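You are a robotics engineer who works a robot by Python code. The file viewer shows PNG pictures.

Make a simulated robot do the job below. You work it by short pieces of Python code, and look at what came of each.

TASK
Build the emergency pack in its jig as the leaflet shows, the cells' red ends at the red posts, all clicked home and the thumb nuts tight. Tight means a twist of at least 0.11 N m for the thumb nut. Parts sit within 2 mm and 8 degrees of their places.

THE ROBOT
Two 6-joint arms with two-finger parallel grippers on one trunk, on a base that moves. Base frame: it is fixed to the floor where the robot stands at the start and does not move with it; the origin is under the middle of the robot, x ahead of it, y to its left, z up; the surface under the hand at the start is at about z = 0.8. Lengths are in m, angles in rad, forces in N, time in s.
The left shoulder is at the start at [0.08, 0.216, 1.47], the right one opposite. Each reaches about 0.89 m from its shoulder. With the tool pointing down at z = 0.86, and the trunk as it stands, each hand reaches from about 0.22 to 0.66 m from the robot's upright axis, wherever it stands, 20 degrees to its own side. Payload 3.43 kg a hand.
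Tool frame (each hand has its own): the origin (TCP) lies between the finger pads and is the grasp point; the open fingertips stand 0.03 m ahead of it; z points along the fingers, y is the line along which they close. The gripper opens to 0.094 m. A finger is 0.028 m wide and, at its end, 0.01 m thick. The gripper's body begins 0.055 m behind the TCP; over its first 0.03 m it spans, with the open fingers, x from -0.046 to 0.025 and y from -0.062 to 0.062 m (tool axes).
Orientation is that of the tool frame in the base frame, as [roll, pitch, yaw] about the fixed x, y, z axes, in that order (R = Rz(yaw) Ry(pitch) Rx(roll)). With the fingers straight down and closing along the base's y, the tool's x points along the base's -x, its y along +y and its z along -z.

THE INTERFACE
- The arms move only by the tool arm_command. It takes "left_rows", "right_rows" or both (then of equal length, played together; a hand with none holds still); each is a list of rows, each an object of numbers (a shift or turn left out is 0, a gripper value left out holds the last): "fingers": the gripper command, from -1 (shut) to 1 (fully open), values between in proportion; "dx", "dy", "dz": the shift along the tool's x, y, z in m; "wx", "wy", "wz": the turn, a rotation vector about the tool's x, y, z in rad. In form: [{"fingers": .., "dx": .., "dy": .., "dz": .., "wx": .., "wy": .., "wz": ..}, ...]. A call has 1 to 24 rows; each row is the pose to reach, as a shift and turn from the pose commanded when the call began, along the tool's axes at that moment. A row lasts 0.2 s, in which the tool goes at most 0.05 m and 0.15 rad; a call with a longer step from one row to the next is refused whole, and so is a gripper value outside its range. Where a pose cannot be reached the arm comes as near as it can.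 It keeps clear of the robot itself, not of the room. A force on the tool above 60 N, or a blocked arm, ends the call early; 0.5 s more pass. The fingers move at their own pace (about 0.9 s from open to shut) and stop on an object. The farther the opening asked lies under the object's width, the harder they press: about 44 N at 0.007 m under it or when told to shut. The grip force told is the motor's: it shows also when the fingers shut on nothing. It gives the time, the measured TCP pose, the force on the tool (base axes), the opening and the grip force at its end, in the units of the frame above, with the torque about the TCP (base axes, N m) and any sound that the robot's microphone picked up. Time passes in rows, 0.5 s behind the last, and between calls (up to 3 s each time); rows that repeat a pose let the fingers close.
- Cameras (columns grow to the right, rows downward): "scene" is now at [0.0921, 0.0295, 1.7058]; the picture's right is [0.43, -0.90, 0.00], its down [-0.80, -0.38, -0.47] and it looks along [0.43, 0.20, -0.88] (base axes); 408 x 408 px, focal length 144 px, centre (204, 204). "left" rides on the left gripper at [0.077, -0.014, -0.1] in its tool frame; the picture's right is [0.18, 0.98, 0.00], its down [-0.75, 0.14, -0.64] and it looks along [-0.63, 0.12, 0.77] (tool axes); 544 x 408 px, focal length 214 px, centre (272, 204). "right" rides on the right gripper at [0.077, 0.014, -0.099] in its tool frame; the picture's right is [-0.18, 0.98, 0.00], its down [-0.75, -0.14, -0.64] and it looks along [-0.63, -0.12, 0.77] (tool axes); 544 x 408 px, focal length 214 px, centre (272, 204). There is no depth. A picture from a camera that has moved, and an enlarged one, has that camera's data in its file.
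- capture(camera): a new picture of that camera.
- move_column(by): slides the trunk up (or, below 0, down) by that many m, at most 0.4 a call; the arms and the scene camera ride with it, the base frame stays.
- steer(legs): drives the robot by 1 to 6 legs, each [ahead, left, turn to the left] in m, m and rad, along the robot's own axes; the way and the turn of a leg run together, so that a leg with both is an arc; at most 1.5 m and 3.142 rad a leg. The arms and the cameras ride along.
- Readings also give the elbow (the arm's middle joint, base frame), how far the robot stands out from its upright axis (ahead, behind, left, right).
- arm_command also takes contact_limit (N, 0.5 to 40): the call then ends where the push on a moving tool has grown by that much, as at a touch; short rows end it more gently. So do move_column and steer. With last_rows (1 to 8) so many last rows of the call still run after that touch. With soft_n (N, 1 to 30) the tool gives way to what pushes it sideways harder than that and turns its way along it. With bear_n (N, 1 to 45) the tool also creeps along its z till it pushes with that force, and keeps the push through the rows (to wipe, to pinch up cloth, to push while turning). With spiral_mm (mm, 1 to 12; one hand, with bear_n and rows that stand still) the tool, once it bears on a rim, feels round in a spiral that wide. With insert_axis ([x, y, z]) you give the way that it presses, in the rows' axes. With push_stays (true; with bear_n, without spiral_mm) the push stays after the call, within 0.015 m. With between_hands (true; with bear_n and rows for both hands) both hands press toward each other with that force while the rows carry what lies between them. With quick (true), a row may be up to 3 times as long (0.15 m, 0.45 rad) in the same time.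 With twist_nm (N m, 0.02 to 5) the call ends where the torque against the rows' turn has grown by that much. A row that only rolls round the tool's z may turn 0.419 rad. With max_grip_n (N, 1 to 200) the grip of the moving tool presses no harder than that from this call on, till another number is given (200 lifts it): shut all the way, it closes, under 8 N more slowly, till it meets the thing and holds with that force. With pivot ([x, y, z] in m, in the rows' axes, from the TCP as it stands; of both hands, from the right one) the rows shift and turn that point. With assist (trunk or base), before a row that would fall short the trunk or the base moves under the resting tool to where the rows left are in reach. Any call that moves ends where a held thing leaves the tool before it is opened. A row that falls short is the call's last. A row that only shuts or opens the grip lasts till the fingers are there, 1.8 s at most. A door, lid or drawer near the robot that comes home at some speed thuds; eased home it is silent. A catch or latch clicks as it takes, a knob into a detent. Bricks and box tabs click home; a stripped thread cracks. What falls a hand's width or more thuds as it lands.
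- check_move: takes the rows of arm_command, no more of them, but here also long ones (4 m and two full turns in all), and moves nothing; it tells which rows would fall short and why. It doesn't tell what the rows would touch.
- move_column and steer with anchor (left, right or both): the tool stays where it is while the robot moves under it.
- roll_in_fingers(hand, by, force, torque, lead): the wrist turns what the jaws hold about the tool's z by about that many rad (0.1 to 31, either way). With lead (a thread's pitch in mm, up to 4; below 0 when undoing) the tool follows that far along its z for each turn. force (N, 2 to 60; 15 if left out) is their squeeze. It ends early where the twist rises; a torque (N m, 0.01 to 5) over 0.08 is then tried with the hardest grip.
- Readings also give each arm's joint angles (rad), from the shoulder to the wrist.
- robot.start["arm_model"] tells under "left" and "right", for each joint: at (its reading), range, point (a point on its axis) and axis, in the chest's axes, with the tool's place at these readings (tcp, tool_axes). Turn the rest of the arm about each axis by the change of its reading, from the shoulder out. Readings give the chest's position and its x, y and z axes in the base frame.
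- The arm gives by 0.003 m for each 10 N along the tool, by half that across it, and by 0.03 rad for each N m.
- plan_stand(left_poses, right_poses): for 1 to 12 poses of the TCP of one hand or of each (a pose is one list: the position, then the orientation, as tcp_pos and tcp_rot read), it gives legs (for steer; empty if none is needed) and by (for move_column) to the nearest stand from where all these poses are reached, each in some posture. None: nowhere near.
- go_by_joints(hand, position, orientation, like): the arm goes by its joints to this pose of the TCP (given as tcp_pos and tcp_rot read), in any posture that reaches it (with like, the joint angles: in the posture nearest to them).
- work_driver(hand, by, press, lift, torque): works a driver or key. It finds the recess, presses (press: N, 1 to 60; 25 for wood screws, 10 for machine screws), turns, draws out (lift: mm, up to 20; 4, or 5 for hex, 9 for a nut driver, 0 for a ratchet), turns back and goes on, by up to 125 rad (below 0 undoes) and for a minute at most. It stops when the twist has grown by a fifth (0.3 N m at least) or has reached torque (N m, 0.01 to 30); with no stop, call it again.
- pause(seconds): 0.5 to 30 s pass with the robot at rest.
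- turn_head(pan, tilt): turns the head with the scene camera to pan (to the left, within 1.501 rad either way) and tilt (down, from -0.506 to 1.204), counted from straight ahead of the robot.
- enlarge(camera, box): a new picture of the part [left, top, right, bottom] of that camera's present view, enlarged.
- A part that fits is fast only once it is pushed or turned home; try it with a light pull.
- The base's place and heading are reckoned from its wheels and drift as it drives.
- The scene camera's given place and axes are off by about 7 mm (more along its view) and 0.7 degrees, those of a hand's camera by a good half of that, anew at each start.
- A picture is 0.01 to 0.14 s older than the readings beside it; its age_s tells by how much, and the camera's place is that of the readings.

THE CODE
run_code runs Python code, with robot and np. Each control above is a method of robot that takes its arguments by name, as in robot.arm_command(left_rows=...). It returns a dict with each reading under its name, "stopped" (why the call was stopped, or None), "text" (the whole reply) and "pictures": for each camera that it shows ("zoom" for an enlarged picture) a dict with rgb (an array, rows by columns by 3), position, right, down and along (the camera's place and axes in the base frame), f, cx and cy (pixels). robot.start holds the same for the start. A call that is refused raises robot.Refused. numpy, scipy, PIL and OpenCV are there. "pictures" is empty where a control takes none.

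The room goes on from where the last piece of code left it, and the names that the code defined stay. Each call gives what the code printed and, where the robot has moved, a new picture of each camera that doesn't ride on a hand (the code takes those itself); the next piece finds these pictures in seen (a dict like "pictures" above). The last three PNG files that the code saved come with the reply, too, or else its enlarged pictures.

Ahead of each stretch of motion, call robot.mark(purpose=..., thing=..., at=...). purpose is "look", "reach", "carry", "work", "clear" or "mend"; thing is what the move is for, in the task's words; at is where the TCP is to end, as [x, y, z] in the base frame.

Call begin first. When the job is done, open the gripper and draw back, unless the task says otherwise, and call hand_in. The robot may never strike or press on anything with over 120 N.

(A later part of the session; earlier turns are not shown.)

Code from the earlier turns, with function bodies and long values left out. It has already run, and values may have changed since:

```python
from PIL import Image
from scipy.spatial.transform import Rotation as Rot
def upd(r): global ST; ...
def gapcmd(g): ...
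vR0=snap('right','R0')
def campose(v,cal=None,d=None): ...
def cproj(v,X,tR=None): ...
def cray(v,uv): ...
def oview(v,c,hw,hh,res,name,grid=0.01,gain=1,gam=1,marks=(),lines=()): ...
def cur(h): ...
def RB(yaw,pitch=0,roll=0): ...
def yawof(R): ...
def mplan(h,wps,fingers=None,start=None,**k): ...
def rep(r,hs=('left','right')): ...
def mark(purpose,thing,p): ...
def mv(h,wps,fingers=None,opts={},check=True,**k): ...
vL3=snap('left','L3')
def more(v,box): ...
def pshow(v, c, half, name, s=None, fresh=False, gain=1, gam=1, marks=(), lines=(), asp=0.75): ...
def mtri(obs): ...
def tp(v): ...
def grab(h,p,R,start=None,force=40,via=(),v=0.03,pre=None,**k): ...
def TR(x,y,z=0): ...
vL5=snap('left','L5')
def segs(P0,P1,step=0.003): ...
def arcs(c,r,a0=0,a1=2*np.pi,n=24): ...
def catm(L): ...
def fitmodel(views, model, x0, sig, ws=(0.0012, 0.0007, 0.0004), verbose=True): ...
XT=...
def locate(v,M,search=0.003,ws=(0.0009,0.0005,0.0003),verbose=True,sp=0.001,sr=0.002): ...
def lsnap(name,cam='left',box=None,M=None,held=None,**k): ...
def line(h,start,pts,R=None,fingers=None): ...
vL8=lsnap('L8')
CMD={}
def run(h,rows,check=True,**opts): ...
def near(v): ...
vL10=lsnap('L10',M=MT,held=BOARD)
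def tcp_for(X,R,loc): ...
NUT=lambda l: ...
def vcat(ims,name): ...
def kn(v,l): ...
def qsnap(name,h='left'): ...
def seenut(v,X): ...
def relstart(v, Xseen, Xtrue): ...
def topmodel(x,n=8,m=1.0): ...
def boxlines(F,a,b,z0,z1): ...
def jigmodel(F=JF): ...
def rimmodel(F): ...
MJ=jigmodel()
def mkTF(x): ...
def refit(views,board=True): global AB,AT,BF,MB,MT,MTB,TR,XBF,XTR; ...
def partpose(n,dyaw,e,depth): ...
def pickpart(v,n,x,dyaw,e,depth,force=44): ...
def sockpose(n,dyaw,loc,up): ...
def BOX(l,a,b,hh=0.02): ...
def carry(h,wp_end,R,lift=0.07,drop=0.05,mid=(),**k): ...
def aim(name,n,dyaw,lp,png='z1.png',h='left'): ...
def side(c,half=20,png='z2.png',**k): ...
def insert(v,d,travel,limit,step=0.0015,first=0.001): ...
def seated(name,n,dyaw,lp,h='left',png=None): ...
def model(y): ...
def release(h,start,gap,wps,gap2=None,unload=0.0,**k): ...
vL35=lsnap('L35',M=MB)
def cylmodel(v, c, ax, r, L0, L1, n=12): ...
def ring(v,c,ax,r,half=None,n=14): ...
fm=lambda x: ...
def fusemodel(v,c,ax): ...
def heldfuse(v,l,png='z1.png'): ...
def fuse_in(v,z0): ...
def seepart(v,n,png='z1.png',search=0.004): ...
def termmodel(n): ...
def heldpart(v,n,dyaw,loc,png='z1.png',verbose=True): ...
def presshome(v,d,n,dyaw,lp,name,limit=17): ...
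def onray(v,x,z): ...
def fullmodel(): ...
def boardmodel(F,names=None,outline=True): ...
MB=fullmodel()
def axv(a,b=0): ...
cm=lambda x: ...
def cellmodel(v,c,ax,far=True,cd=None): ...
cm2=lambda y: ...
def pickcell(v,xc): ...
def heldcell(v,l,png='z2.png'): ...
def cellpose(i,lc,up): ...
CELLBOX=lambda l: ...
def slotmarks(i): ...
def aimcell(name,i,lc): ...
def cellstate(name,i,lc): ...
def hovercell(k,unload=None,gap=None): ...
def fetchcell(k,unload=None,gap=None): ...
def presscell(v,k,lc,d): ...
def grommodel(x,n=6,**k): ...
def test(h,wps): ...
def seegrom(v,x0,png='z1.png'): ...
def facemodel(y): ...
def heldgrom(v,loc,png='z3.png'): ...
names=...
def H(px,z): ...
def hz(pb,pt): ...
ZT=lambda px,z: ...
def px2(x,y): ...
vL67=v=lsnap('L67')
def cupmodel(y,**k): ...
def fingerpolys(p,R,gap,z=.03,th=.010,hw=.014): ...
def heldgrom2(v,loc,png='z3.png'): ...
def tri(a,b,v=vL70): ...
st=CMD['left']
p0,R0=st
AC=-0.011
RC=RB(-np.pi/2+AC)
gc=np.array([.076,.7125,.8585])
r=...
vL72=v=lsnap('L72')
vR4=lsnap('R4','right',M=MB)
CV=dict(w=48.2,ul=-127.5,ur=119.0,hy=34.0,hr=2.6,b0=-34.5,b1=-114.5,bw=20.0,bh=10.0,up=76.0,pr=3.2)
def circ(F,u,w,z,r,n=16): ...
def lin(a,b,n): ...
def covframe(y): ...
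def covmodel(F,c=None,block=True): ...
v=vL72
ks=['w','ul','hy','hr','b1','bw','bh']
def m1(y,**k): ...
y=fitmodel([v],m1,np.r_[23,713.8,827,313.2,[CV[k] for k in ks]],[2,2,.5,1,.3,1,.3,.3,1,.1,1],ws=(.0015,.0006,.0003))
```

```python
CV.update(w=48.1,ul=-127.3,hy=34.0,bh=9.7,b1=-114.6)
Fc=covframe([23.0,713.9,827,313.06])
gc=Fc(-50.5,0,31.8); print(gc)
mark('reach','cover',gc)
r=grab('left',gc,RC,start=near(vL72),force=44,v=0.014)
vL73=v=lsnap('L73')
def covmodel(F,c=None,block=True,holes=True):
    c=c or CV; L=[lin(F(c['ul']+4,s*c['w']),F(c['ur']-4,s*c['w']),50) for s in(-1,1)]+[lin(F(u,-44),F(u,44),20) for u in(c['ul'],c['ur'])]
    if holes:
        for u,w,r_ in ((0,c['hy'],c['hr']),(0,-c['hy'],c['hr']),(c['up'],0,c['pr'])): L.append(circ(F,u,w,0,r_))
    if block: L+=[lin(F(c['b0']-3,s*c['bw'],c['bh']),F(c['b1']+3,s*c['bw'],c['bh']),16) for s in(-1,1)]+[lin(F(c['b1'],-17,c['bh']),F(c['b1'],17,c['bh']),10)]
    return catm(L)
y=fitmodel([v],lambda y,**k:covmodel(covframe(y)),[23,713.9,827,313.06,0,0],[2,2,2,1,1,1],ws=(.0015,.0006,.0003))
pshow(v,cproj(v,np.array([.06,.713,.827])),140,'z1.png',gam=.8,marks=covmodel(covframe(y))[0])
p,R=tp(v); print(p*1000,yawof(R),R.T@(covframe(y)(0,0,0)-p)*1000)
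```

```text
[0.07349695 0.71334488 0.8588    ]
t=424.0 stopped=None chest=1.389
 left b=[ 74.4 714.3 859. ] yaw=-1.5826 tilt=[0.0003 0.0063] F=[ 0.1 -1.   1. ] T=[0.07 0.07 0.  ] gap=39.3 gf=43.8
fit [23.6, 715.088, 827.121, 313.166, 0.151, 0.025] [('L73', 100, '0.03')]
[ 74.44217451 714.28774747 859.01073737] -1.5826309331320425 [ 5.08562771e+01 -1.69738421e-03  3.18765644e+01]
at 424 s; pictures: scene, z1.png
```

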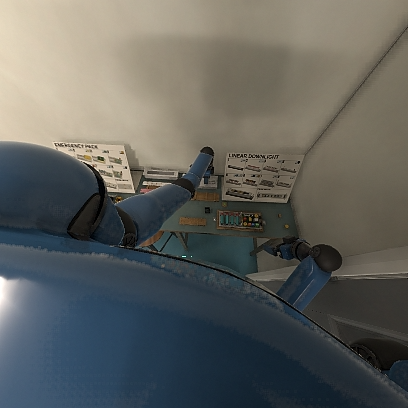

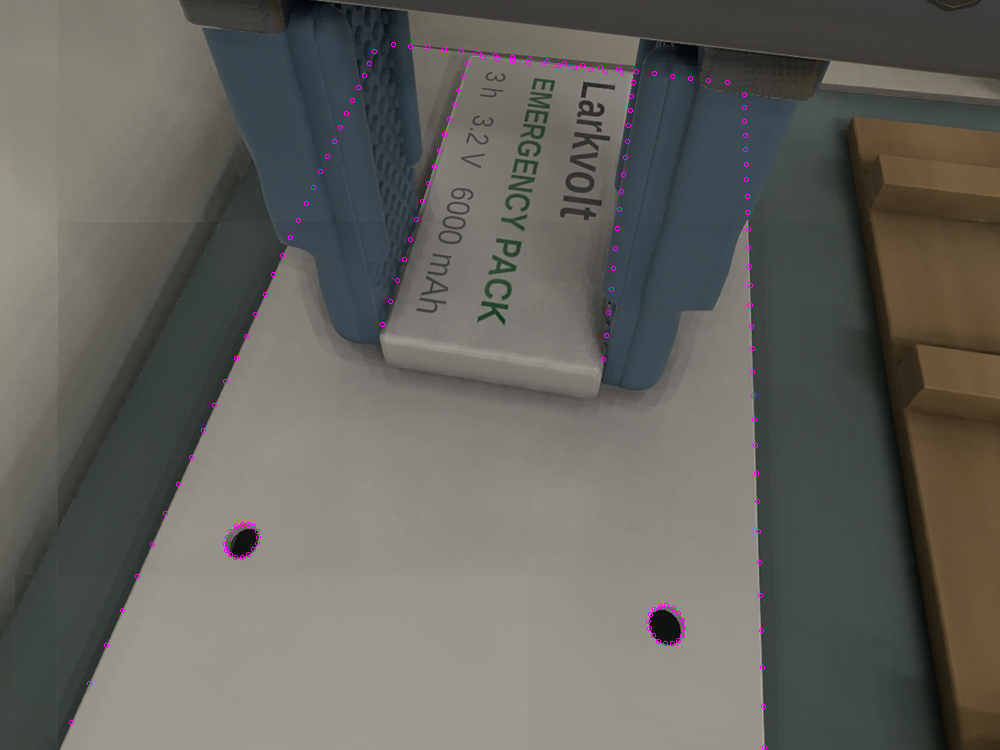

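```python
def covheld(v,png='z1.png',y0=None):
    p,R=tp(v); o=(p+R@np.array(LC))*1000; a=np.arctan2(R[1,0],R[0,0])*100
    y=fitmodel([v],lambda y,**k:covmodel(covframe(y)),y0 if y0 is not None else [*o,a,0,0],[2,2,2,1,2,3],ws=(.002,.0008,.0004,.0003))
    F=covframe(y); print(' in tool',np.round(R.T@(F(0,0,0)-p)*1000,2),'u axis',np.round(R.T@(F(1000,0,0)-F(0,0,0)),4),'w axis',np.round(R.T@(F(0,1000,0)-F(0,0,0)),4))
    if png: pshow(v,cproj(v,F(-20,0,0)),150,png,gam=.8,marks=covmodel(F)[0])
    return y
LC=np.array([.05086,0,.03188])
RP=RB(AT+np.pi/2)
mark('carry','cover',tcp_for(TR(-58.8,0.1,29.6),RP,LC))
p0,R0=CMD['left']
r=mv('left',[(p0+[0,0,.045],R0)],start=CMD['left'],v=0.02)
vL74=lsnap('L74'); y=covheld(vL74)
```

```text
t=425.2 stopped=None chest=1.389
 left b=[ 74.5 712.9 902.4] yaw=-1.5833 tilt=[0.0031 0.0061] F=[ 0.4 -0.5 -2.5] T=[-0.01 -0.03  0.02] gap=39.3 gf=43.5
fit [23.763, 713.761, 870.35, 313.049, 0.281, 0.398] [('L74', 100, '0.02')]
 in tool [5.088e+01 3.000e-02 3.192e+01] u axis [ 1.     -0.0014  0.001 ] w axis [-0.0014 -1.     -0.0089]
at 425 s; pictures: scene, z1.png
```

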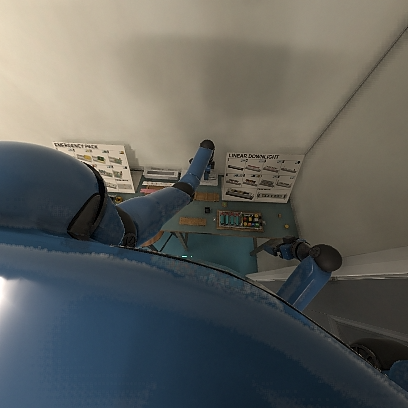

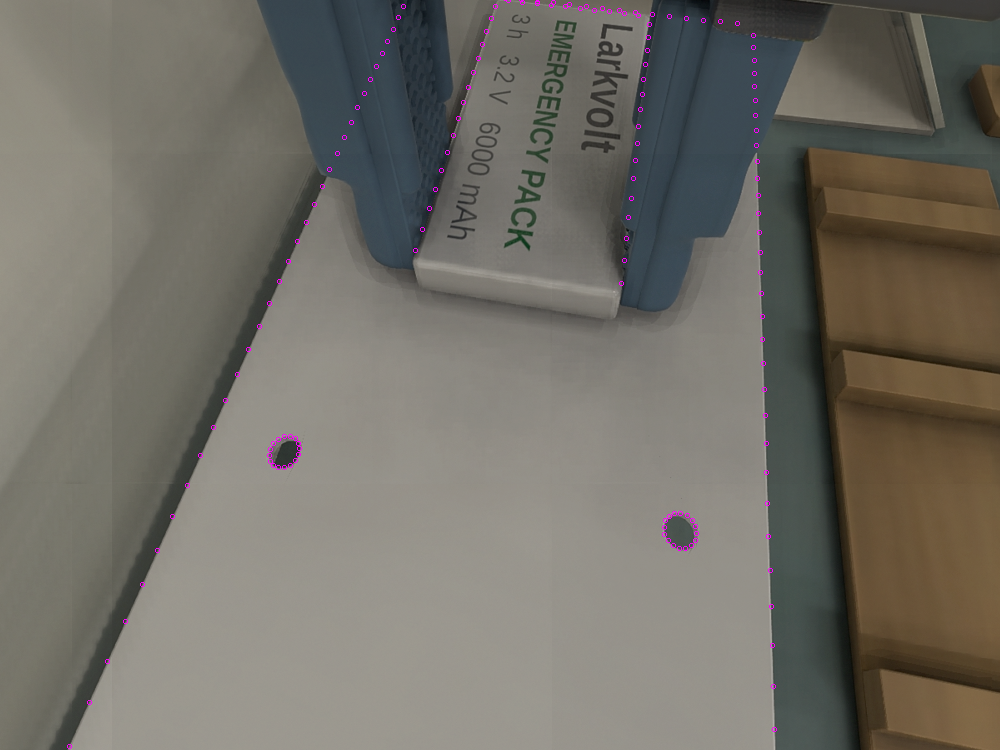

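```python
Rct=np.array([[1,-.0014,.001],[-.0014,-1,-.0075],[0,0,0]]); Rct[2]=np.cross(Rct[0],Rct[1]); Rct=Rot.from_matrix(Rct.T).as_matrix()  # cover axes in tool
RPc=Rot.from_rotvec([0,0,AT]).as_matrix()@Rct.T
print(yawof(RPc),RPc[:,2])
hv=tcp_for(TR(-58.8,0.1,47.5),RPc,LC)+[0,.002,0]; print(hv)
wps=[([.078,.64,.925],RB(-1.35)),([.10,.555,.926],RB(-.55)),([.15,.50,.926],RB(.4)),([.215,.46,.926],RB(1.25)),(hv+[0,0,.032],RPc),(hv,RPc)]
rows=mplan('left',wps,start=CMD['left'],v=0.035,w=0.145,blend=0.012); print(len(rows))
if len(rows)<=24: r=run('left',rows)
else:
    r=mv('left',wps[:-1],start=CMD['left'],v=0.04,w=0.148,blend=0.012) if len(mplan('left',wps[:-1],start=CMD['left'],v=0.04,w=0.148,blend=0.012))<=24 else None
print(CMD['left'][0])
```

```text
1.5665084024576519 [ 9.78279035e-04 -7.50263824e-03 -9.99971376e-01]
[0.24647382 0.44573312 0.89357696]
25
CHECK: left hand would fall short: row 24 (row 24: joint 6 at its end (1 is at the shoulder); short by 0.001 m and 0.873 rad; another posture of the arm reaches the last pose; with assist the robot looks for a place from which the rows are in reach)
Traceback (most recent call last):
  File "code145", line 9, in <module>
    r=mv('left',wps[:-1],start=CMD['left'],v=0.04,w=0.148,blend=0.012) if len(mplan('left',wps[:-1],start=CMD['left'],v=0.04,w=0.148,blend=0.012))<=24 else None
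      ~~^^^^^^^^^^^^^^^^^^^^^^^^^^^^^^^^^^^^^^^^^^^^^^^^^^^^^^^^^^^^^^
  File "code24", line 26, in mv
    def mv(h,wps,fingers=None,opts={},check=True,**k): return run(h,mplan(h,wps,fingers,**k),check,**opts)
                                                              ~~~^^^^^^^^^^^^^^^^^^^^^^^^^^^^^^^^^^^^^^^^^
  File "code41", line 7, in run
    r=_run0(h,rows,check,**opts); l=rows[-1]
  File "code24", line 24, in run
    if not c.startswith('every row is in reach'): print('CHECK:',c); raise RuntimeError('not in reach')
                                                                     ^^^^^^^^^^^^^^^^^^^^^^^^^^^^^^^^^^
RuntimeError: not in reach
at 425 s; pictures: scene
```

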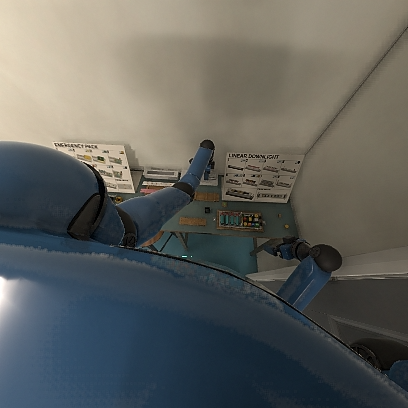

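```python
r=mv('left',wps[:4],start=CMD['left'],v=0.04,w=0.14,blend=0.012)
r=mv('left',wps[4:],start=CMD['left'],v=0.02,w=0.12,blend=0.004)
vL75=v=lsnap('L75'); y=covheld(v,png=None)
Image.fromarray(v['full']['rgb'][::-1,::-1]).resize((1088,816),Image.LANCZOS).save('z1.png')
F=covframe(y)
hs=[pshow(v,cproj(v,F(0,s*34,0)),10,None,s=25,fresh=True,gam=.7,marks=[TR(-58.8,s*34,38.8)]).img for s in(-1,1)]
W=Image.new('RGB',(1000,375)); W.paste(hs[0],(0,0)); W.paste(hs[1],(500,0)); W.save('z2.png')
vR5=lsnap('R5','right')
pshow(vR5,cproj(vR5,TR(-10,-20,15)),90,'z3.png',gam=.8)
```

```text
t=430.0 stopped=None chest=1.389
 left b=[214.7 459.6 924.1] yaw=1.2512 tilt=[0.0013 0.0062] F=[ 0.  -0.4 -1.7] T=[0.04 0.04 0.01] gap=39.3 gf=43.8
t=431.6 stopped=None chest=1.389
 left b=[245.  446.1 891. ] yaw=1.5664 tilt=[0.0006 0.0021] F=[-0.3  0.4 -0.6] T=[ 0.02  0.05 -0.02] gap=39.3 gf=44.1
fit [295.814, 445.892, 859.092, -0.294, 0.934, -0.014] [('L75', 102, '0.02')]
 in tool [5.078e+01 5.000e-02 3.196e+01] u axis [ 1.0e+00 -1.4e-03  4.0e-04] w axis [-0.0014 -1.     -0.0072]
at 432 s; pictures: scene, z1.png, z2.png, z3.png
```

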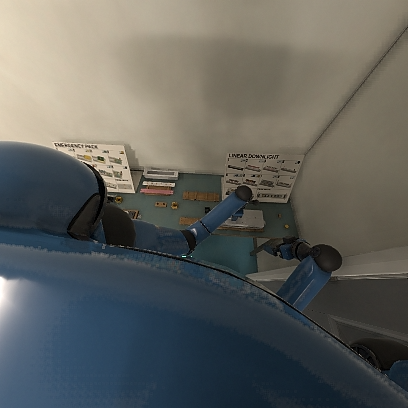

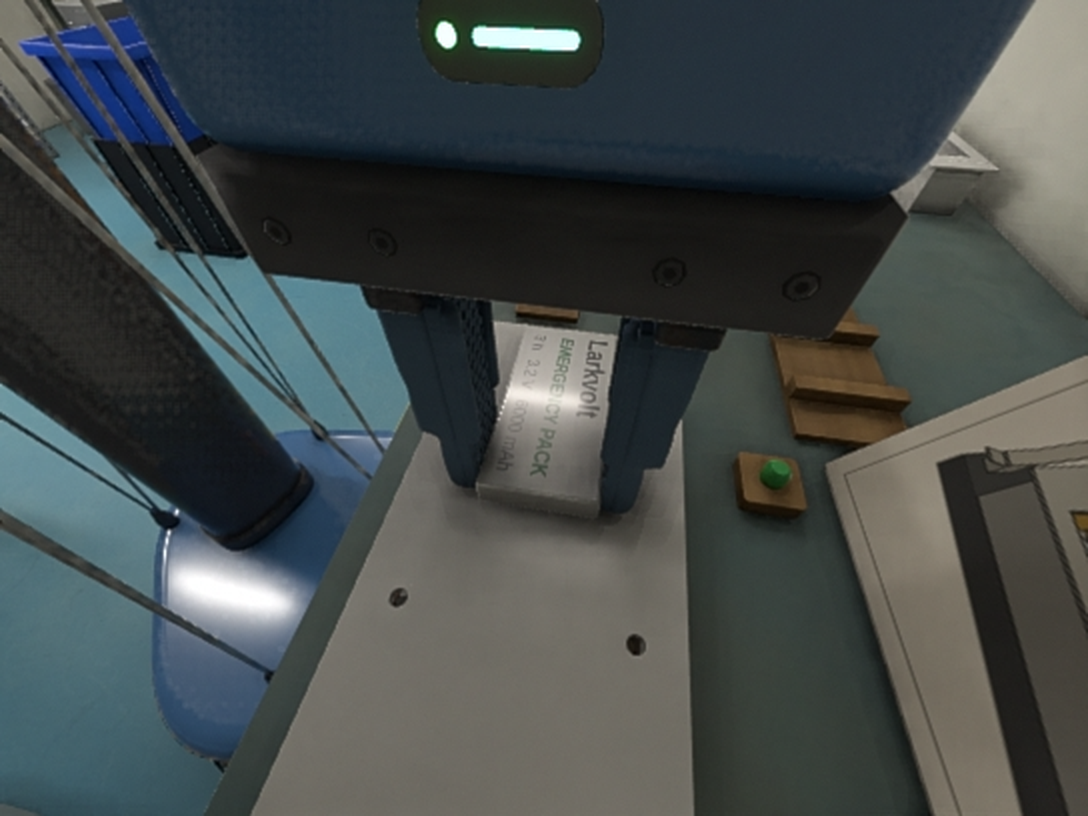

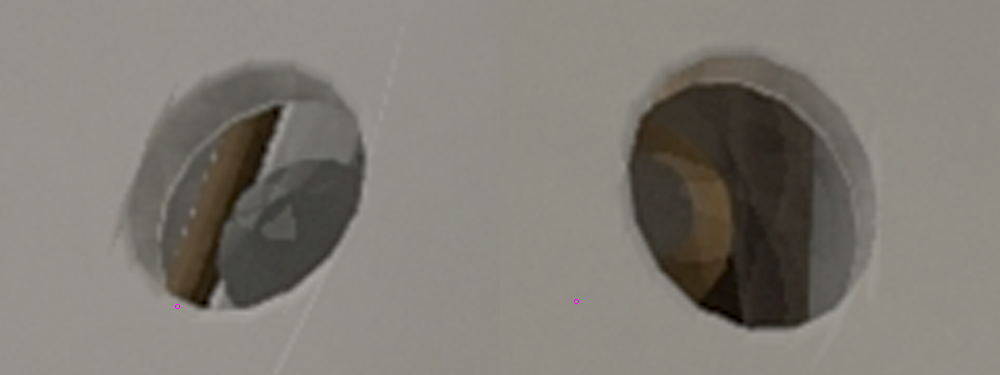

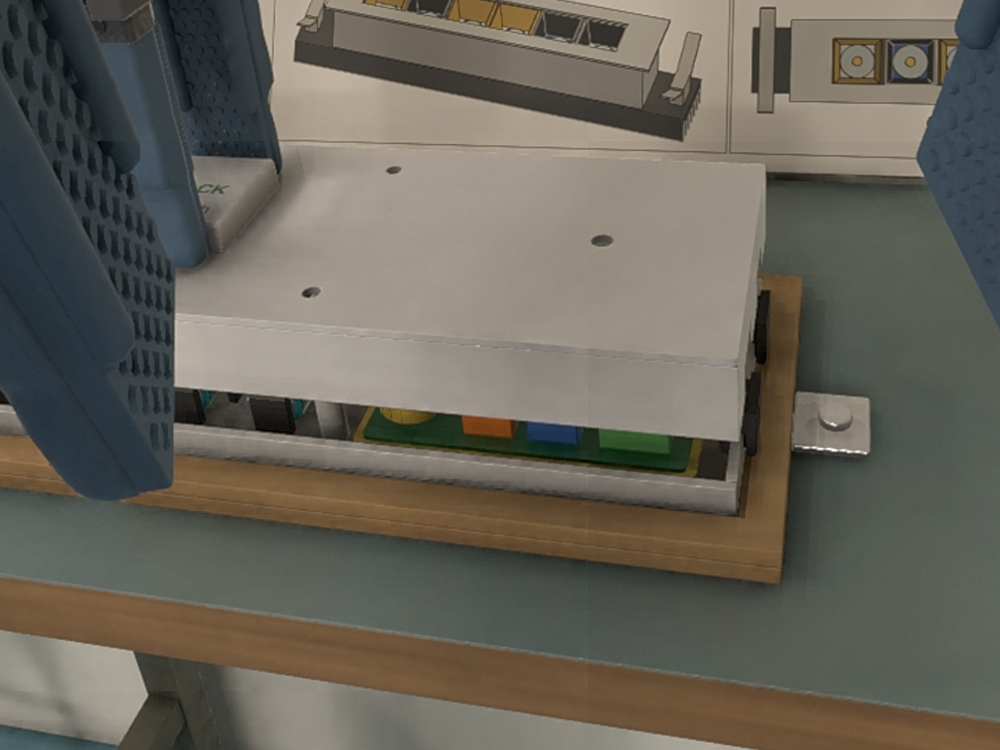

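```python
v=vL75; yL=y.copy(); F=covframe(yL)
# stud geometry from the right camera's earlier view
def studmodel(c,r=2.0,ztop=38.8):
    return c
a=[pshow(vR4,cproj(vR4,TR(-58.8,s*34,34)),10,None,s=25,gam=.7,marks=[TR(-58.8,s*34,38.8),TR(-58.8,s*34,27)]).img for s in(-1,1)]
W=Image.new('RGB',(1000,750)); W.paste(a[0],(0,0)); W.paste(a[1],(500,0))
for n in ('vL58','vL57','vL56','vL55'):
    if n in globals() and globals()[n].get('located'): vv=globals()[n]; print(n,campose(vv)[0]); break
a=[pshow(vv,cproj(vv,TR(-58.8,s*34,34)),16,None,s=15.6,gam=.7,marks=[TR(-58.8,s*34,38.8),TR(-58.8,s*34,27)]).img for s in(-1,1)]
W.paste(a[0],(0,375)); W.paste(a[1],(500,375)); W.save('z1.png')
# right camera: locate on what is still visible
yf,yb,xl,xr,zr,tw,jf,jb,jl,jr,zj=XT
MF=catm([segs(TR(-110,yf,zr),TR(58,yf,zr),.003),segs(TR(-110,yf+tw,zr),TR(55,yf+tw,zr),.003),segs(TR(xr,yf+2,zr),TR(xr,yf+12,zr),.002)])
print(len(MJ[0]))
vR5['d']=vR4['d'].copy()
Pj,Tj=MJ; keep=(Pj[:,1]<.39)|(Pj[:,0]>.425)
x=locate(vR5,catm([MF,(Pj[keep],Tj[keep])]),sp=.0007,sr=.001)
pshow(vR5,cproj(vR5,TR(-10,-20,15)),90,'z3.png',gam=.8,marks=np.r_[MF[0],Pj[keep]])
```

```text
vL57 [0.20130813 0.36226939 0.95507801]
216
locate R5 [-0.6 -0.8  0.3  0.   0.7 -0.7] n 197/197 med 0.14 in.15 0.53 tcp [413.51 264.14 988.6 ] yaw 0.3979 tilt [-0.1619  0.3747]
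at 432 s; pictures: z1.png, z3.png
```

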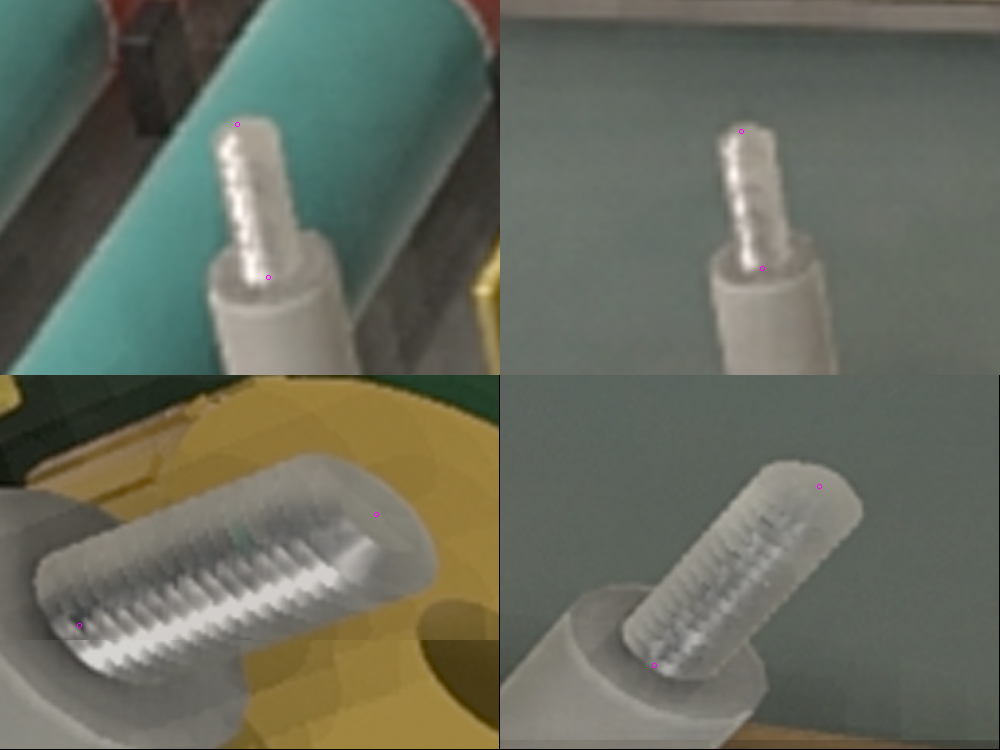

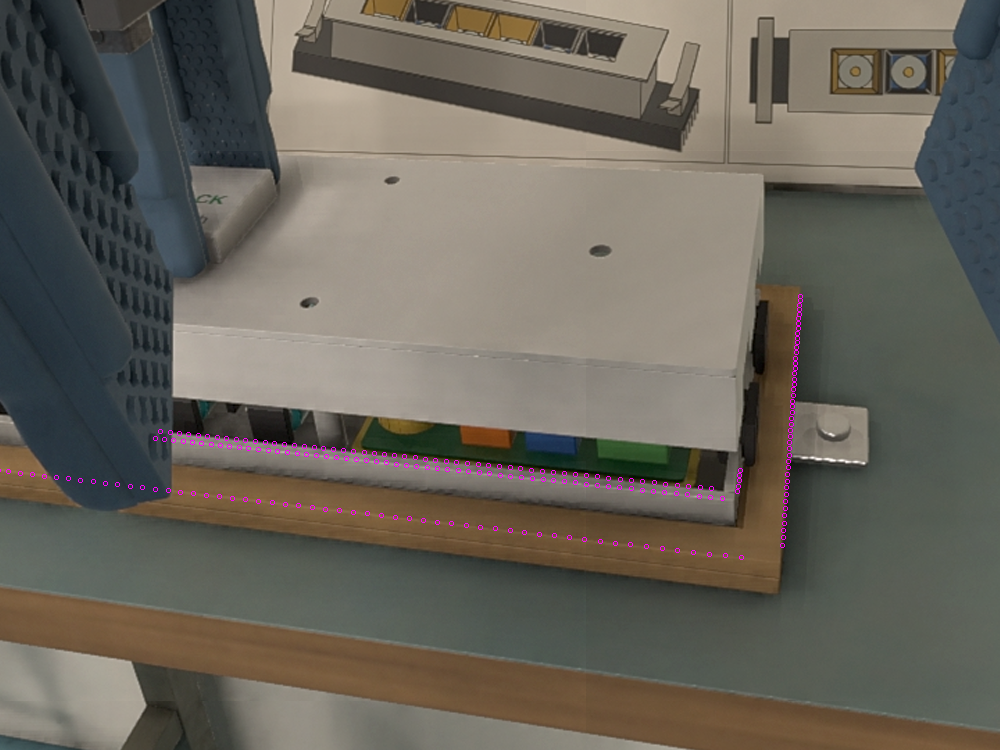

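```python
def covR(y,**k):
    F=covframe(y); c=CV
    return catm([lin(F(-35,48.1),F(115,48.1),40),lin(F(119,-44),F(119,44),20),lin(F(-35,-48.1,-CH),F(115,-48.1,-CH),40),circ(F,0,34,0,2.6),circ(F,0,-34,0,2.6),circ(F,76,0,0,3.2),lin(F(119,-48.1,-4),F(119,-48.1,-22),8)])
CH=25.7
m=vR5.pop('mask',None)
def covR2(y,**k):
    global CH; CH=y[6]; return covR(y[:6])
yR=fitmodel([vR5],covR2,[297,443.5,860,-.3,.3,0,25.7],[2,2,2,.5,.5,.3,.5],ws=(.002,.0008,.0004,.0003))
FR=covframe(yR[:6]); print('right: holes centre vs studs',(FR(0,0,0)-TR(-58.4,.1,38.5))*1000,'yaw-AT',yR[3]/100-AT)
pshow(vR5,cproj(vR5,TR(0,-10,25)),70,'z3.png',gam=.8,marks=covR2(yR)[0])
fs=[pshow(vL75,cproj(vL75,F(0,s*34,0)),10,None,s=25,gam=.7) for s in(-1,1)]
Rm=np.array([F(1000,0,0)-F(0,0,0),F(0,1000,0)-F(0,0,0),F(0,0,1000)-F(0,0,0)])
for g in (5,6,7,8,9):
    o=[]
    for fq,px in zip(fs,((290,230),(152,208))):
        t,d=cray(vL75,fq(*px)); tl=Rm@(t-F(0,0,0)); dl=Rm@d; o.append((tl+dl*((-g/1000-tl[2])/dl[2]))*1000)
    o=np.array(o); print(g,np.round(o[:,:2],2).tolist(),'sep %.2f'%np.linalg.norm(o[0]-o[1]),'mid',np.round(o.mean(0)[:2],2))
W=Image.new('RGB',(1000,500))
for i,s in enumerate((-1,1)): W.paste(pshow(vL75,cproj(vL75,F(0,s*34,0)),6,None,s=41.6,gain=1.6,gam=1,asp=1).img,(500*i,0))
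W.save('z2.png')
```

```text
fit [297.59, 444.553, 860.017, -0.647, 1.017, -0.06, 26.564] [('R5', 153, '0.09')]
right: holes centre vs studs [-0.17498994  1.27854348  7.26805747] yaw-AT -0.0035788672196234808
5 [[-0.4, -34.54], [-0.34, 32.6]] sep 67.15 mid [-0.37 -0.97]
6 [[-0.62, -34.91], [-0.56, 32.74]] sep 67.64 mid [-0.59 -1.08]
7 [[-0.85, -35.27], [-0.78, 32.87]] sep 68.14 mid [-0.81 -1.2 ]
8 [[-1.07, -35.63], [-1.0, 33.01]] sep 68.64 mid [-1.04 -1.31]
9 [[-1.29, -36.0], [-1.23, 33.14]] sep 69.13 mid [-1.26 -1.43]
at 432 s; pictures: z3.png, z2.png
```

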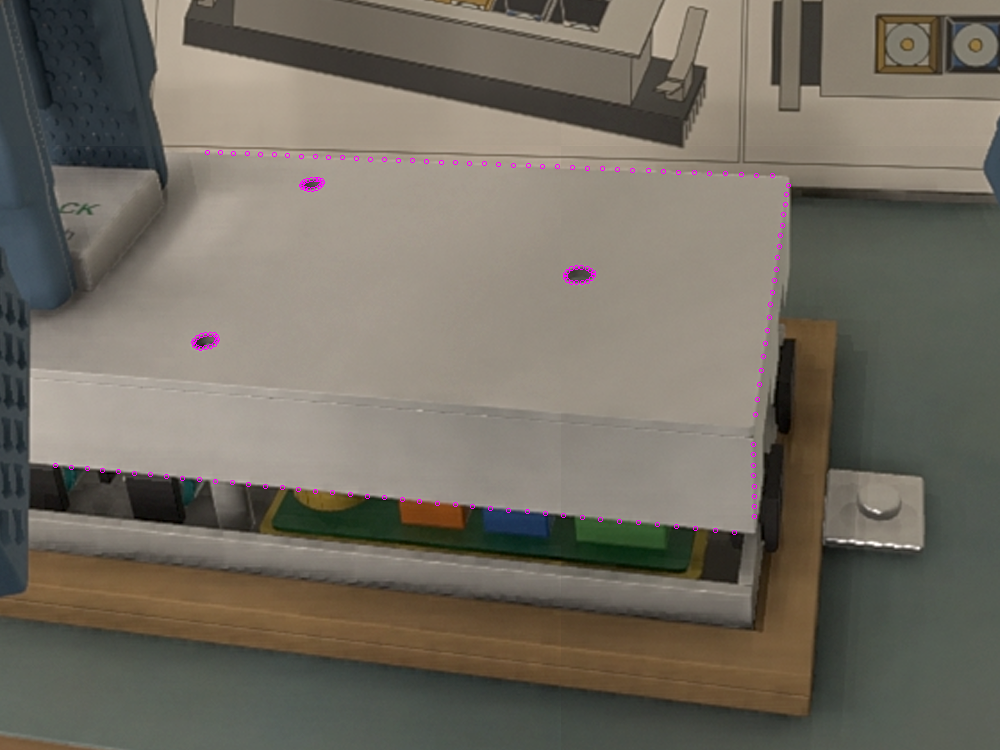

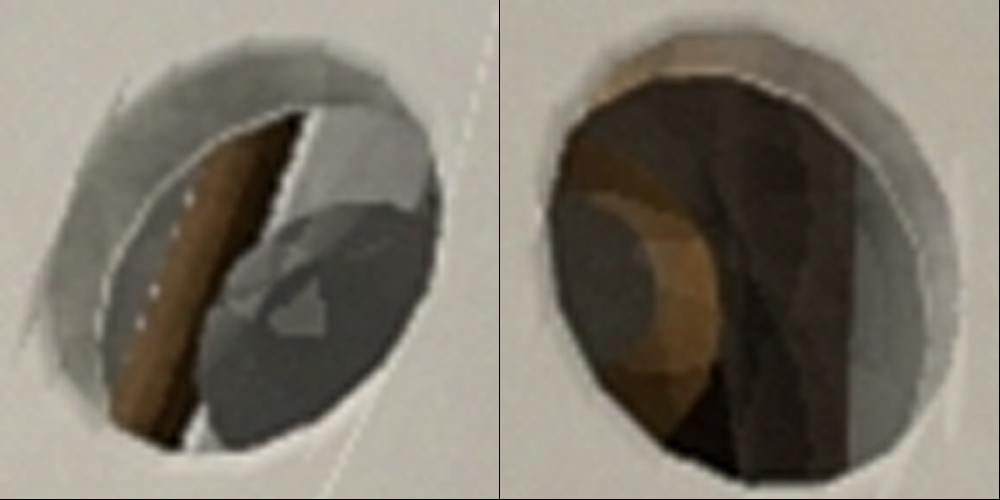

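```python
def covmove(v,piv,d,w,travel,limit,step=.001,first=.0005):
    p,Rc=near(v); Rw=Rot.from_rotvec(w).as_matrix(); p1=piv+Rw@(p-piv)+np.array([d[0],d[1],0]); R1=Rw@Rc
    zs=np.r_[0,np.linspace(first,travel,min(23,int(np.ceil((travel-first)/step))+1))]
    return run('left',line('left',(p,Rc),[p1-[0,0,z] for z in zs],R=R1),contact_limit=limit)
mark('work','cover',tcp_for(TR(-58.6,0.1,30.4),RPc,LC))
r=covmove(vL75,F(0,0,0),(-.00035,-.0012),[-.009,0,.0025],0.021,7)
def covcheck(nl,nr):
    v=lsnap(nl); y=covheld(v,png=None); F=covframe(y)
    W=Image.new('RGB',(1000,500))
    for i,s in enumerate((-1,1)): W.paste(pshow(v,cproj(v,F(0,s*34,0)),8,None,s=31.2,fresh=True,gain=1.4,gam=1,asp=1).img,(500*i,0))
    W.save('z1.png')
    w=lsnap(nr,'right'); w['d']=vR5['d'].copy(); locate(w,catm([MF,(Pj[keep],Tj[keep])]),sp=.0007,sr=.001)
    pshow(w,cproj(w,TR(-10,-20,15)),90,'z2.png',gam=.8)
    pshow(w,cproj(w,TR(55,-15,12)),28,'z3.png',fresh=True,gam=.8)
    return v,w,F
vL76,vR6,F=covcheck('L76','R6')
```

```text
t=436.7 stopped=stopped in row 23 (left hand): the force on the tool changed by as much as was asked; the commanded pose now lies on the row's line, as far along as the tool got chest=1.388
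 left b=[245.1 445.7 876.5] yaw=1.5729 tilt=[-0.0002 -0.0079] F=[-0.1  0.1  0.9] T=[ 0.01 -0.25  0.  ] gap=39.3 gf=44.0
  >> stopped in row 23 (left hand): the force on the tool changed by as much as was asked; the commanded pose now lies on the row's line, as far along as the tool got
  (CMD reset)
fit [295.92, 445.523, 844.571, 0.301, -0.034, 0.057] [('L76', 100, '0.02')]
 in tool [50.79  0.07 31.95] u axis [ 1.e+00 -9.e-04  3.e-04] w axis [-9.0e-04 -1.0e+00 -7.6e-03]
locate R6 [ 0.  -0.9  0.8  0.1  0.  -0.1] n 197/199 med 0.13 in.15 0.52 tcp [413.58 263.17 989.42] yaw 0.3976 tilt [-0.162   0.3749]
at 437 s; pictures: scene, z1.png, z2.png, z3.png
```

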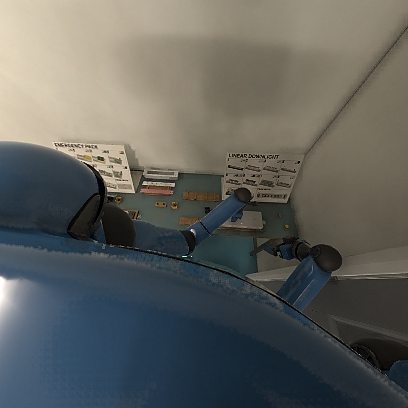

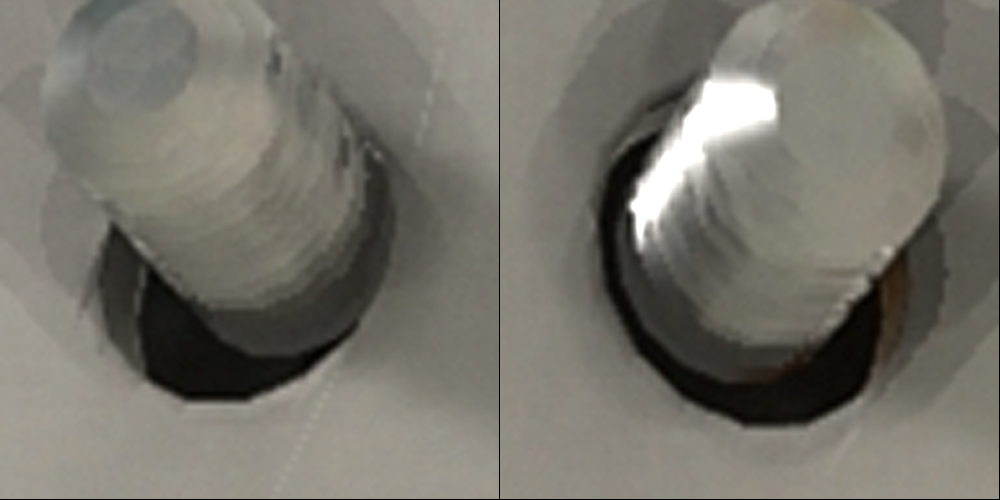

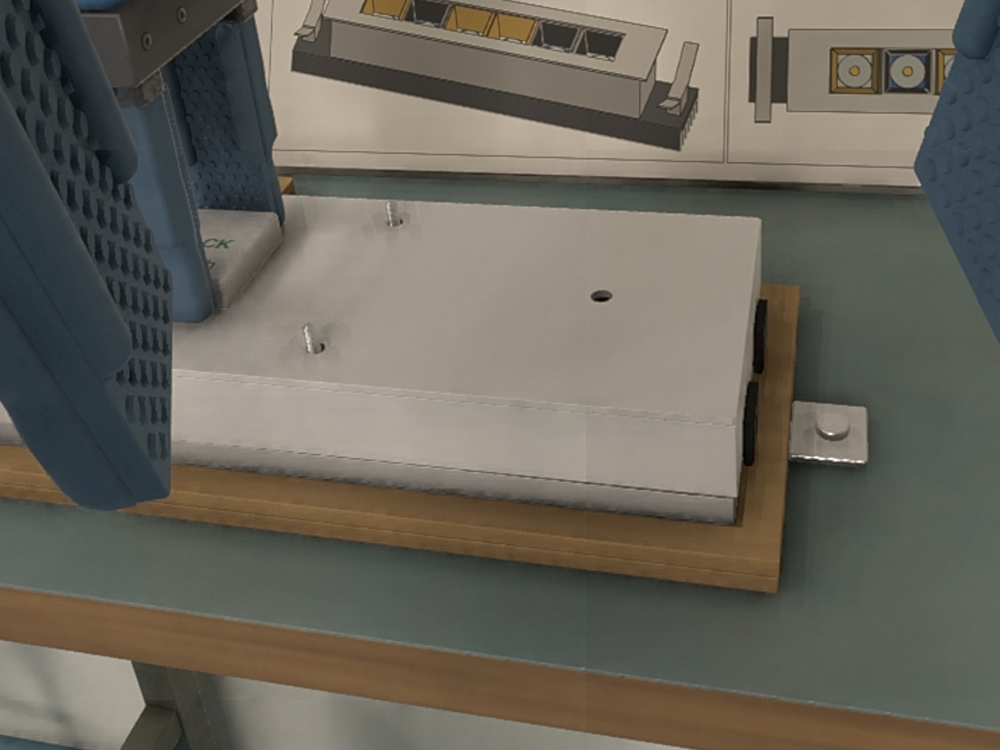

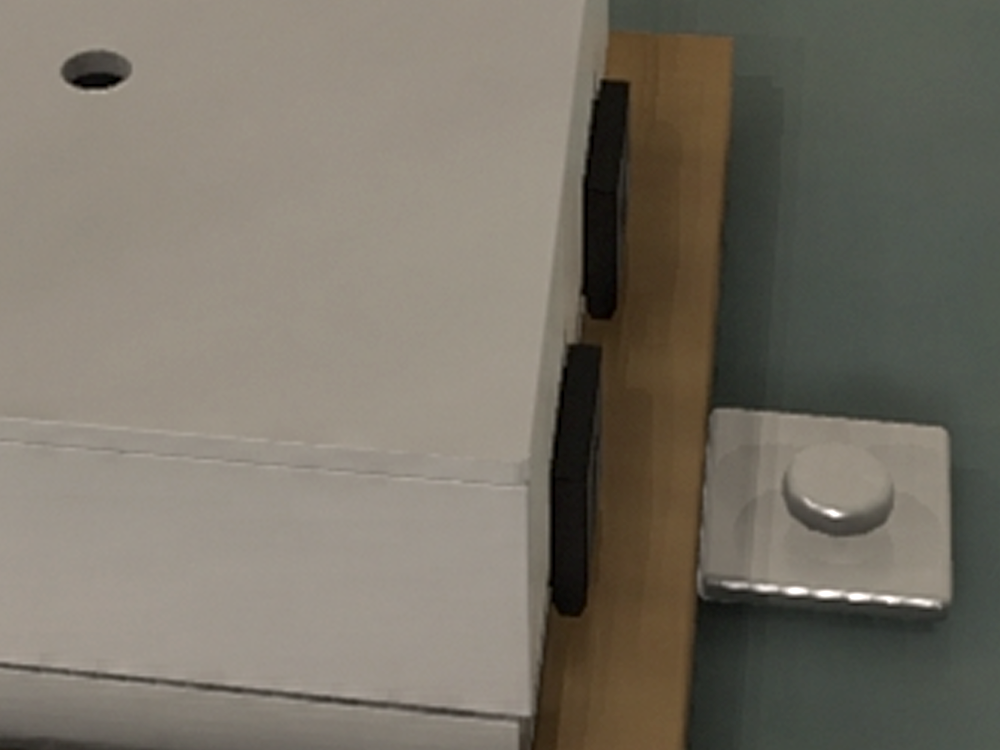

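```python
X=np.array([.2,.545,.82])
fa=pshow(vL76,cproj(vL76,X),22,None,s=11.3,fresh=True,gam=.7,asp=1,marks=[X])
ims=[fa.img]; fs2=[fa]
for n in ('vL5','vL8','vL10','vL35','vL72'):
    vv=globals()[n]; z=np.linalg.norm(campose(vv)[0]-X); h=22*.2/z
    q=pshow(vv,cproj(vv,X),h,None,s=248/h,gam=.7,asp=1,marks=[X]); ims.append(q.img); fs2.append(q); print(n,np.round(campose(vv)[0]*1000),vv.get('located'))
W=Image.new('RGB',(1500,1000))
for i,I in enumerate(ims): W.paste(I,(500*(i%3),500*(i//3)))
W.save('z1.png')
pshow(vL67,np.array([543-451,407-208]),26,'z2.png',gam=.7)
```

```text
vL5 [ 319.  362. 1019.] None
vL8 [122. 522. 984.] None
vL10 [366. 365. 997.] True
vL35 [259. 466. 952.] True
vL72 [ -7. 699. 994.] None
at 437 s; pictures: z1.png, z2.png
```

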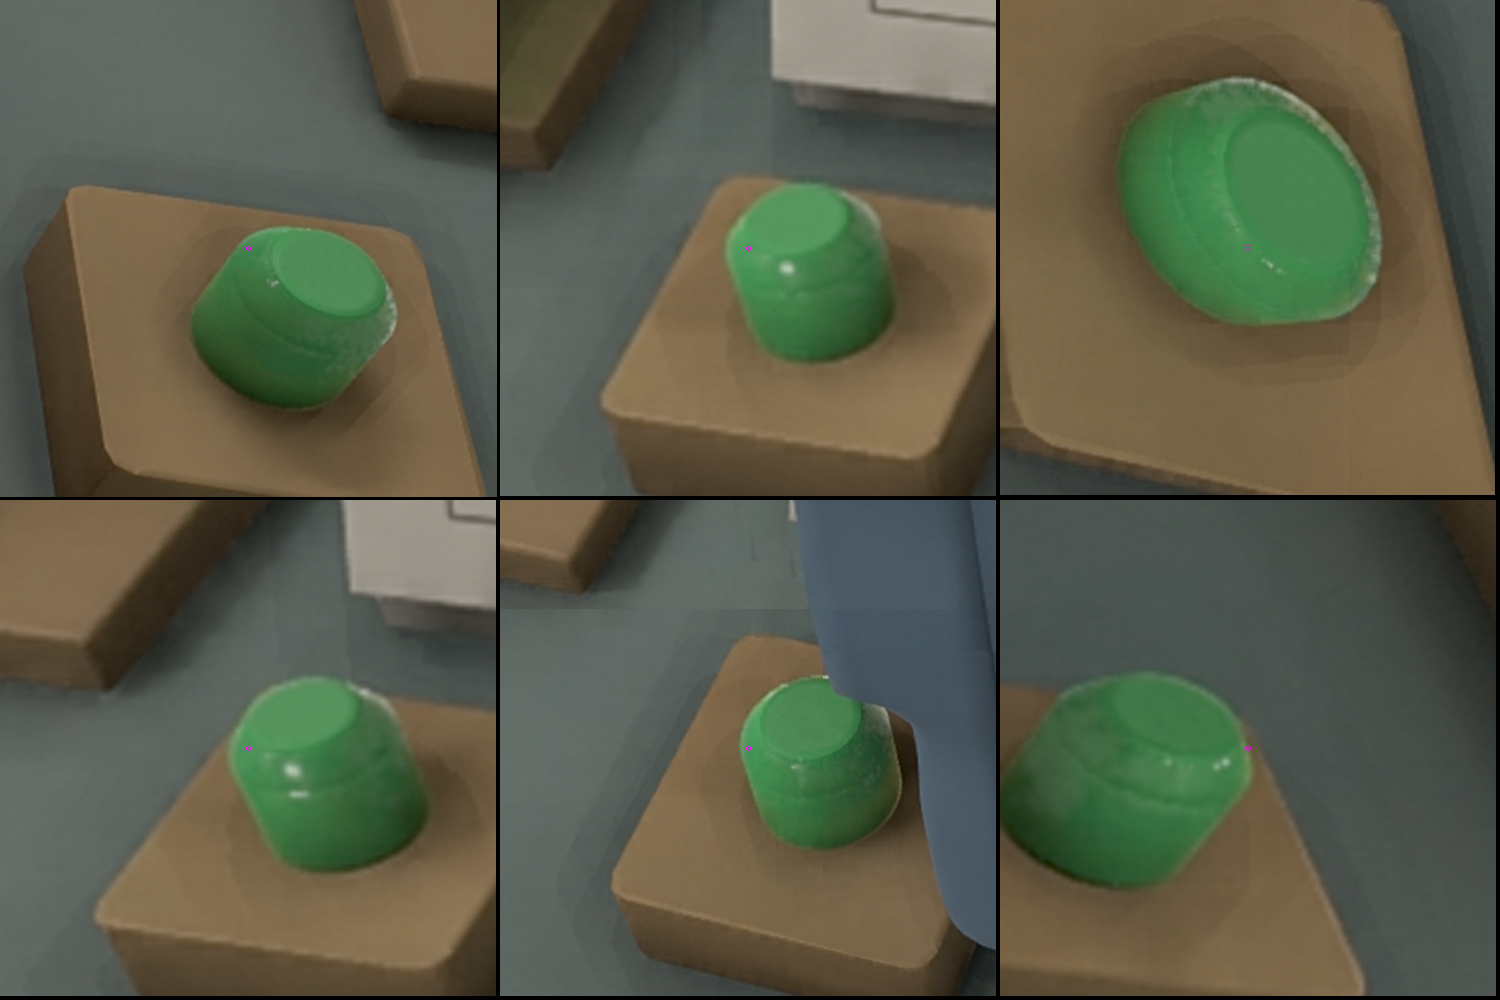

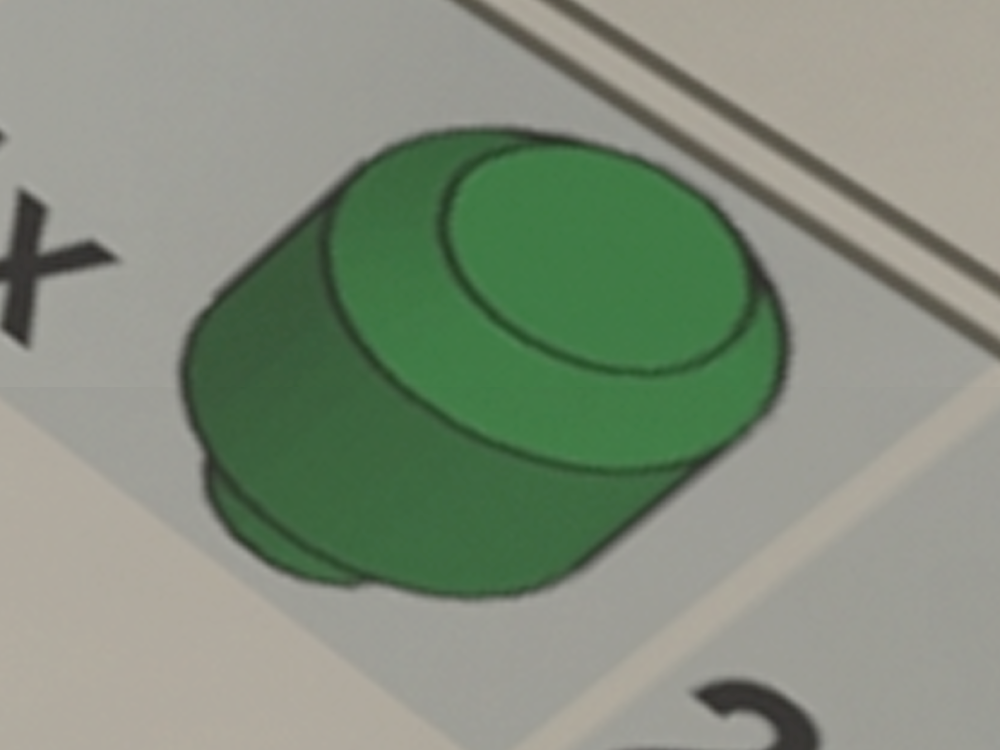

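```python
obs=[(vL76,fs2[0](328,272)),(vL5,fs2[1](293,222)),(vL8,fs2[2](302,198)),(vL10,fs2[3](303,215)),(vL35,fs2[4](310,218))]
X,e=mtri(obs); print(X*1000,e)
X2,e=mtri(obs[3:]+obs[2:3]); print(X2*1000,e)
def pipemodel(v,c,r=6.,rt=4.,hc=2.,hb=9.,ax=np.array([0,0,1.])):
    c=np.array(c); cam=campose(v)[0]; d=cam-c; a0=np.arctan2(d[1],d[0]); L=[arcs(c,rt/1000,n=20),arcs(c-[0,0,hb/1000],r/1000,a0-1.4,a0+1.4,14),arcs(c-[0,0,hc/1000],r/1000,a0+np.pi-1.45,a0+np.pi-.7,4),arcs(c-[0,0,hc/1000],r/1000,a0+np.pi+.7,a0+np.pi+1.45,4)]
    for s in(-1,1):
        o=s*r/1000*np.array([-np.sin(a0),np.cos(a0),0]); L.append(lin(c+o-[0,0,hc/1000+.001],c+o-[0,0,hb/1000-.001],6))
    return catm(L)
for vv in (vL8,vL76,vL10):
    yp=fitmodel([vv],lambda y,**k:pipemodel(vv,y[:3]/1000,*y[3:]),[*(X*1000),6,4,2,9],[2,2,.1,1,1,1,2],ws=(.0015,.0008,.0004,.0003))
pshow(vv,cproj(vv,X),14,'z1.png',gam=.7,marks=pipemodel(vv,yp[:3]/1000,*yp[3:])[0])
```

```text
[203.24108374 548.29095361 821.22452823] [1.43 0.81 0.38 0.27 0.88]
[203.52624819 548.15020073 820.96042628] [0.38 0.6  0.3 ]
fit [203.114, 548.27, 821.225, 6.053, 4.296, 3.315, 10.689] [('L8', 54, '0.03')]
fit [202.14, 549.908, 821.229, 6.0, 4.009, 2.607, 10.083] [('L76', 54, '0.02')]
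fit [203.022, 548.154, 821.225, 5.695, 4.101, 1.94, 10.644] [('L10', 54, '0.03')]
at 437 s; pictures: z1.png
```

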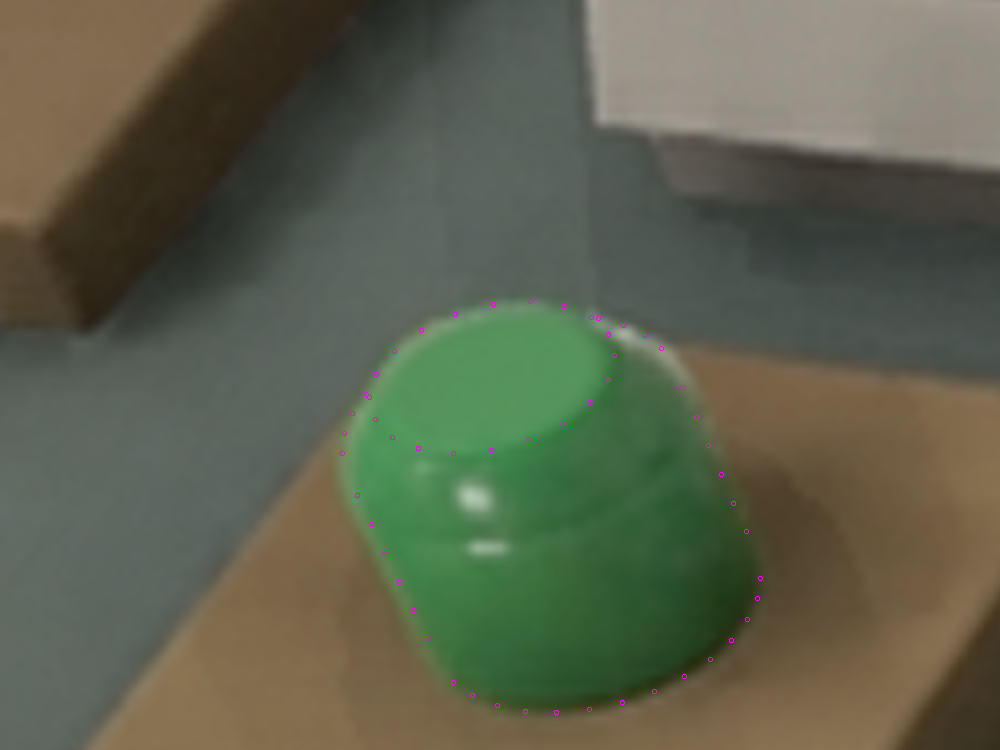

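```python
st=CMD['left']; p0,R0=st
LP=np.array([.2030,.5490,.8212])
mark('clear','cover',p0+[0,0,.035])
r=release('left',st,0.048,[(p0+[0,0,.032],R0)],v=0.022)
mark('reach','green light pipe',LP+[0,0,.021])
R0p=RB(0)
r=mv('left',[([.215,.52,.908],RB(.5)),(LP+[0,0,.07],R0p),(LP+[0,0,.045],R0p)],fingers=gapcmd(.024),start=CMD['left'],v=0.04,w=.14,blend=.012)
vL77=v=lsnap('L77')
more(v,[227,95,317,163])
yp=fitmodel([v],lambda y,**k:pipemodel(v,y[:3]/1000,6,4.15,2.9,10.5),LP*1000,[2,2,.7],ws=(.002,.0008,.0004,.0003))
pshow(v,cproj(v,LP),40,'z1.png',gam=.7,marks=pipemodel(v,yp[:3]/1000,6,4.15,2.9,10.5)[0])
Image.fromarray(v['full']['rgb'][::-1,::-1]).resize((1088,816),Image.LANCZOS).save('z2.png')
vR7=w=lsnap('R7','right'); w['d']=vR6['d'].copy()
pshow(w,cproj(w,TR(-20,-20,15)),100,'z3.png',gam=.8)
```

```text
t=438.1 stopped=None chest=1.389
 left b=[246.6 445.5 907.5] yaw=1.5746 tilt=[-0.0005 -0.004 ] F=[-0.2  0.1  0. ] T=[ 0.01 -0.   -0.03] gap=48.2 gf=0.0
t=441.4 stopped=None chest=1.389
 left b=[203.6 547.3 866.5] yaw=0.0026 tilt=[ 0.0029 -0.0048] F=[-0.9  0.4  1. ] T=[0.03 0.02 0.  ] gap=24.4 gf=0.1
fit [201.997, 549.015, 821.764] [('L77', 54, '0.06')]
at 441 s; pictures: scene, z1.png, z2.png, z3.png
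```

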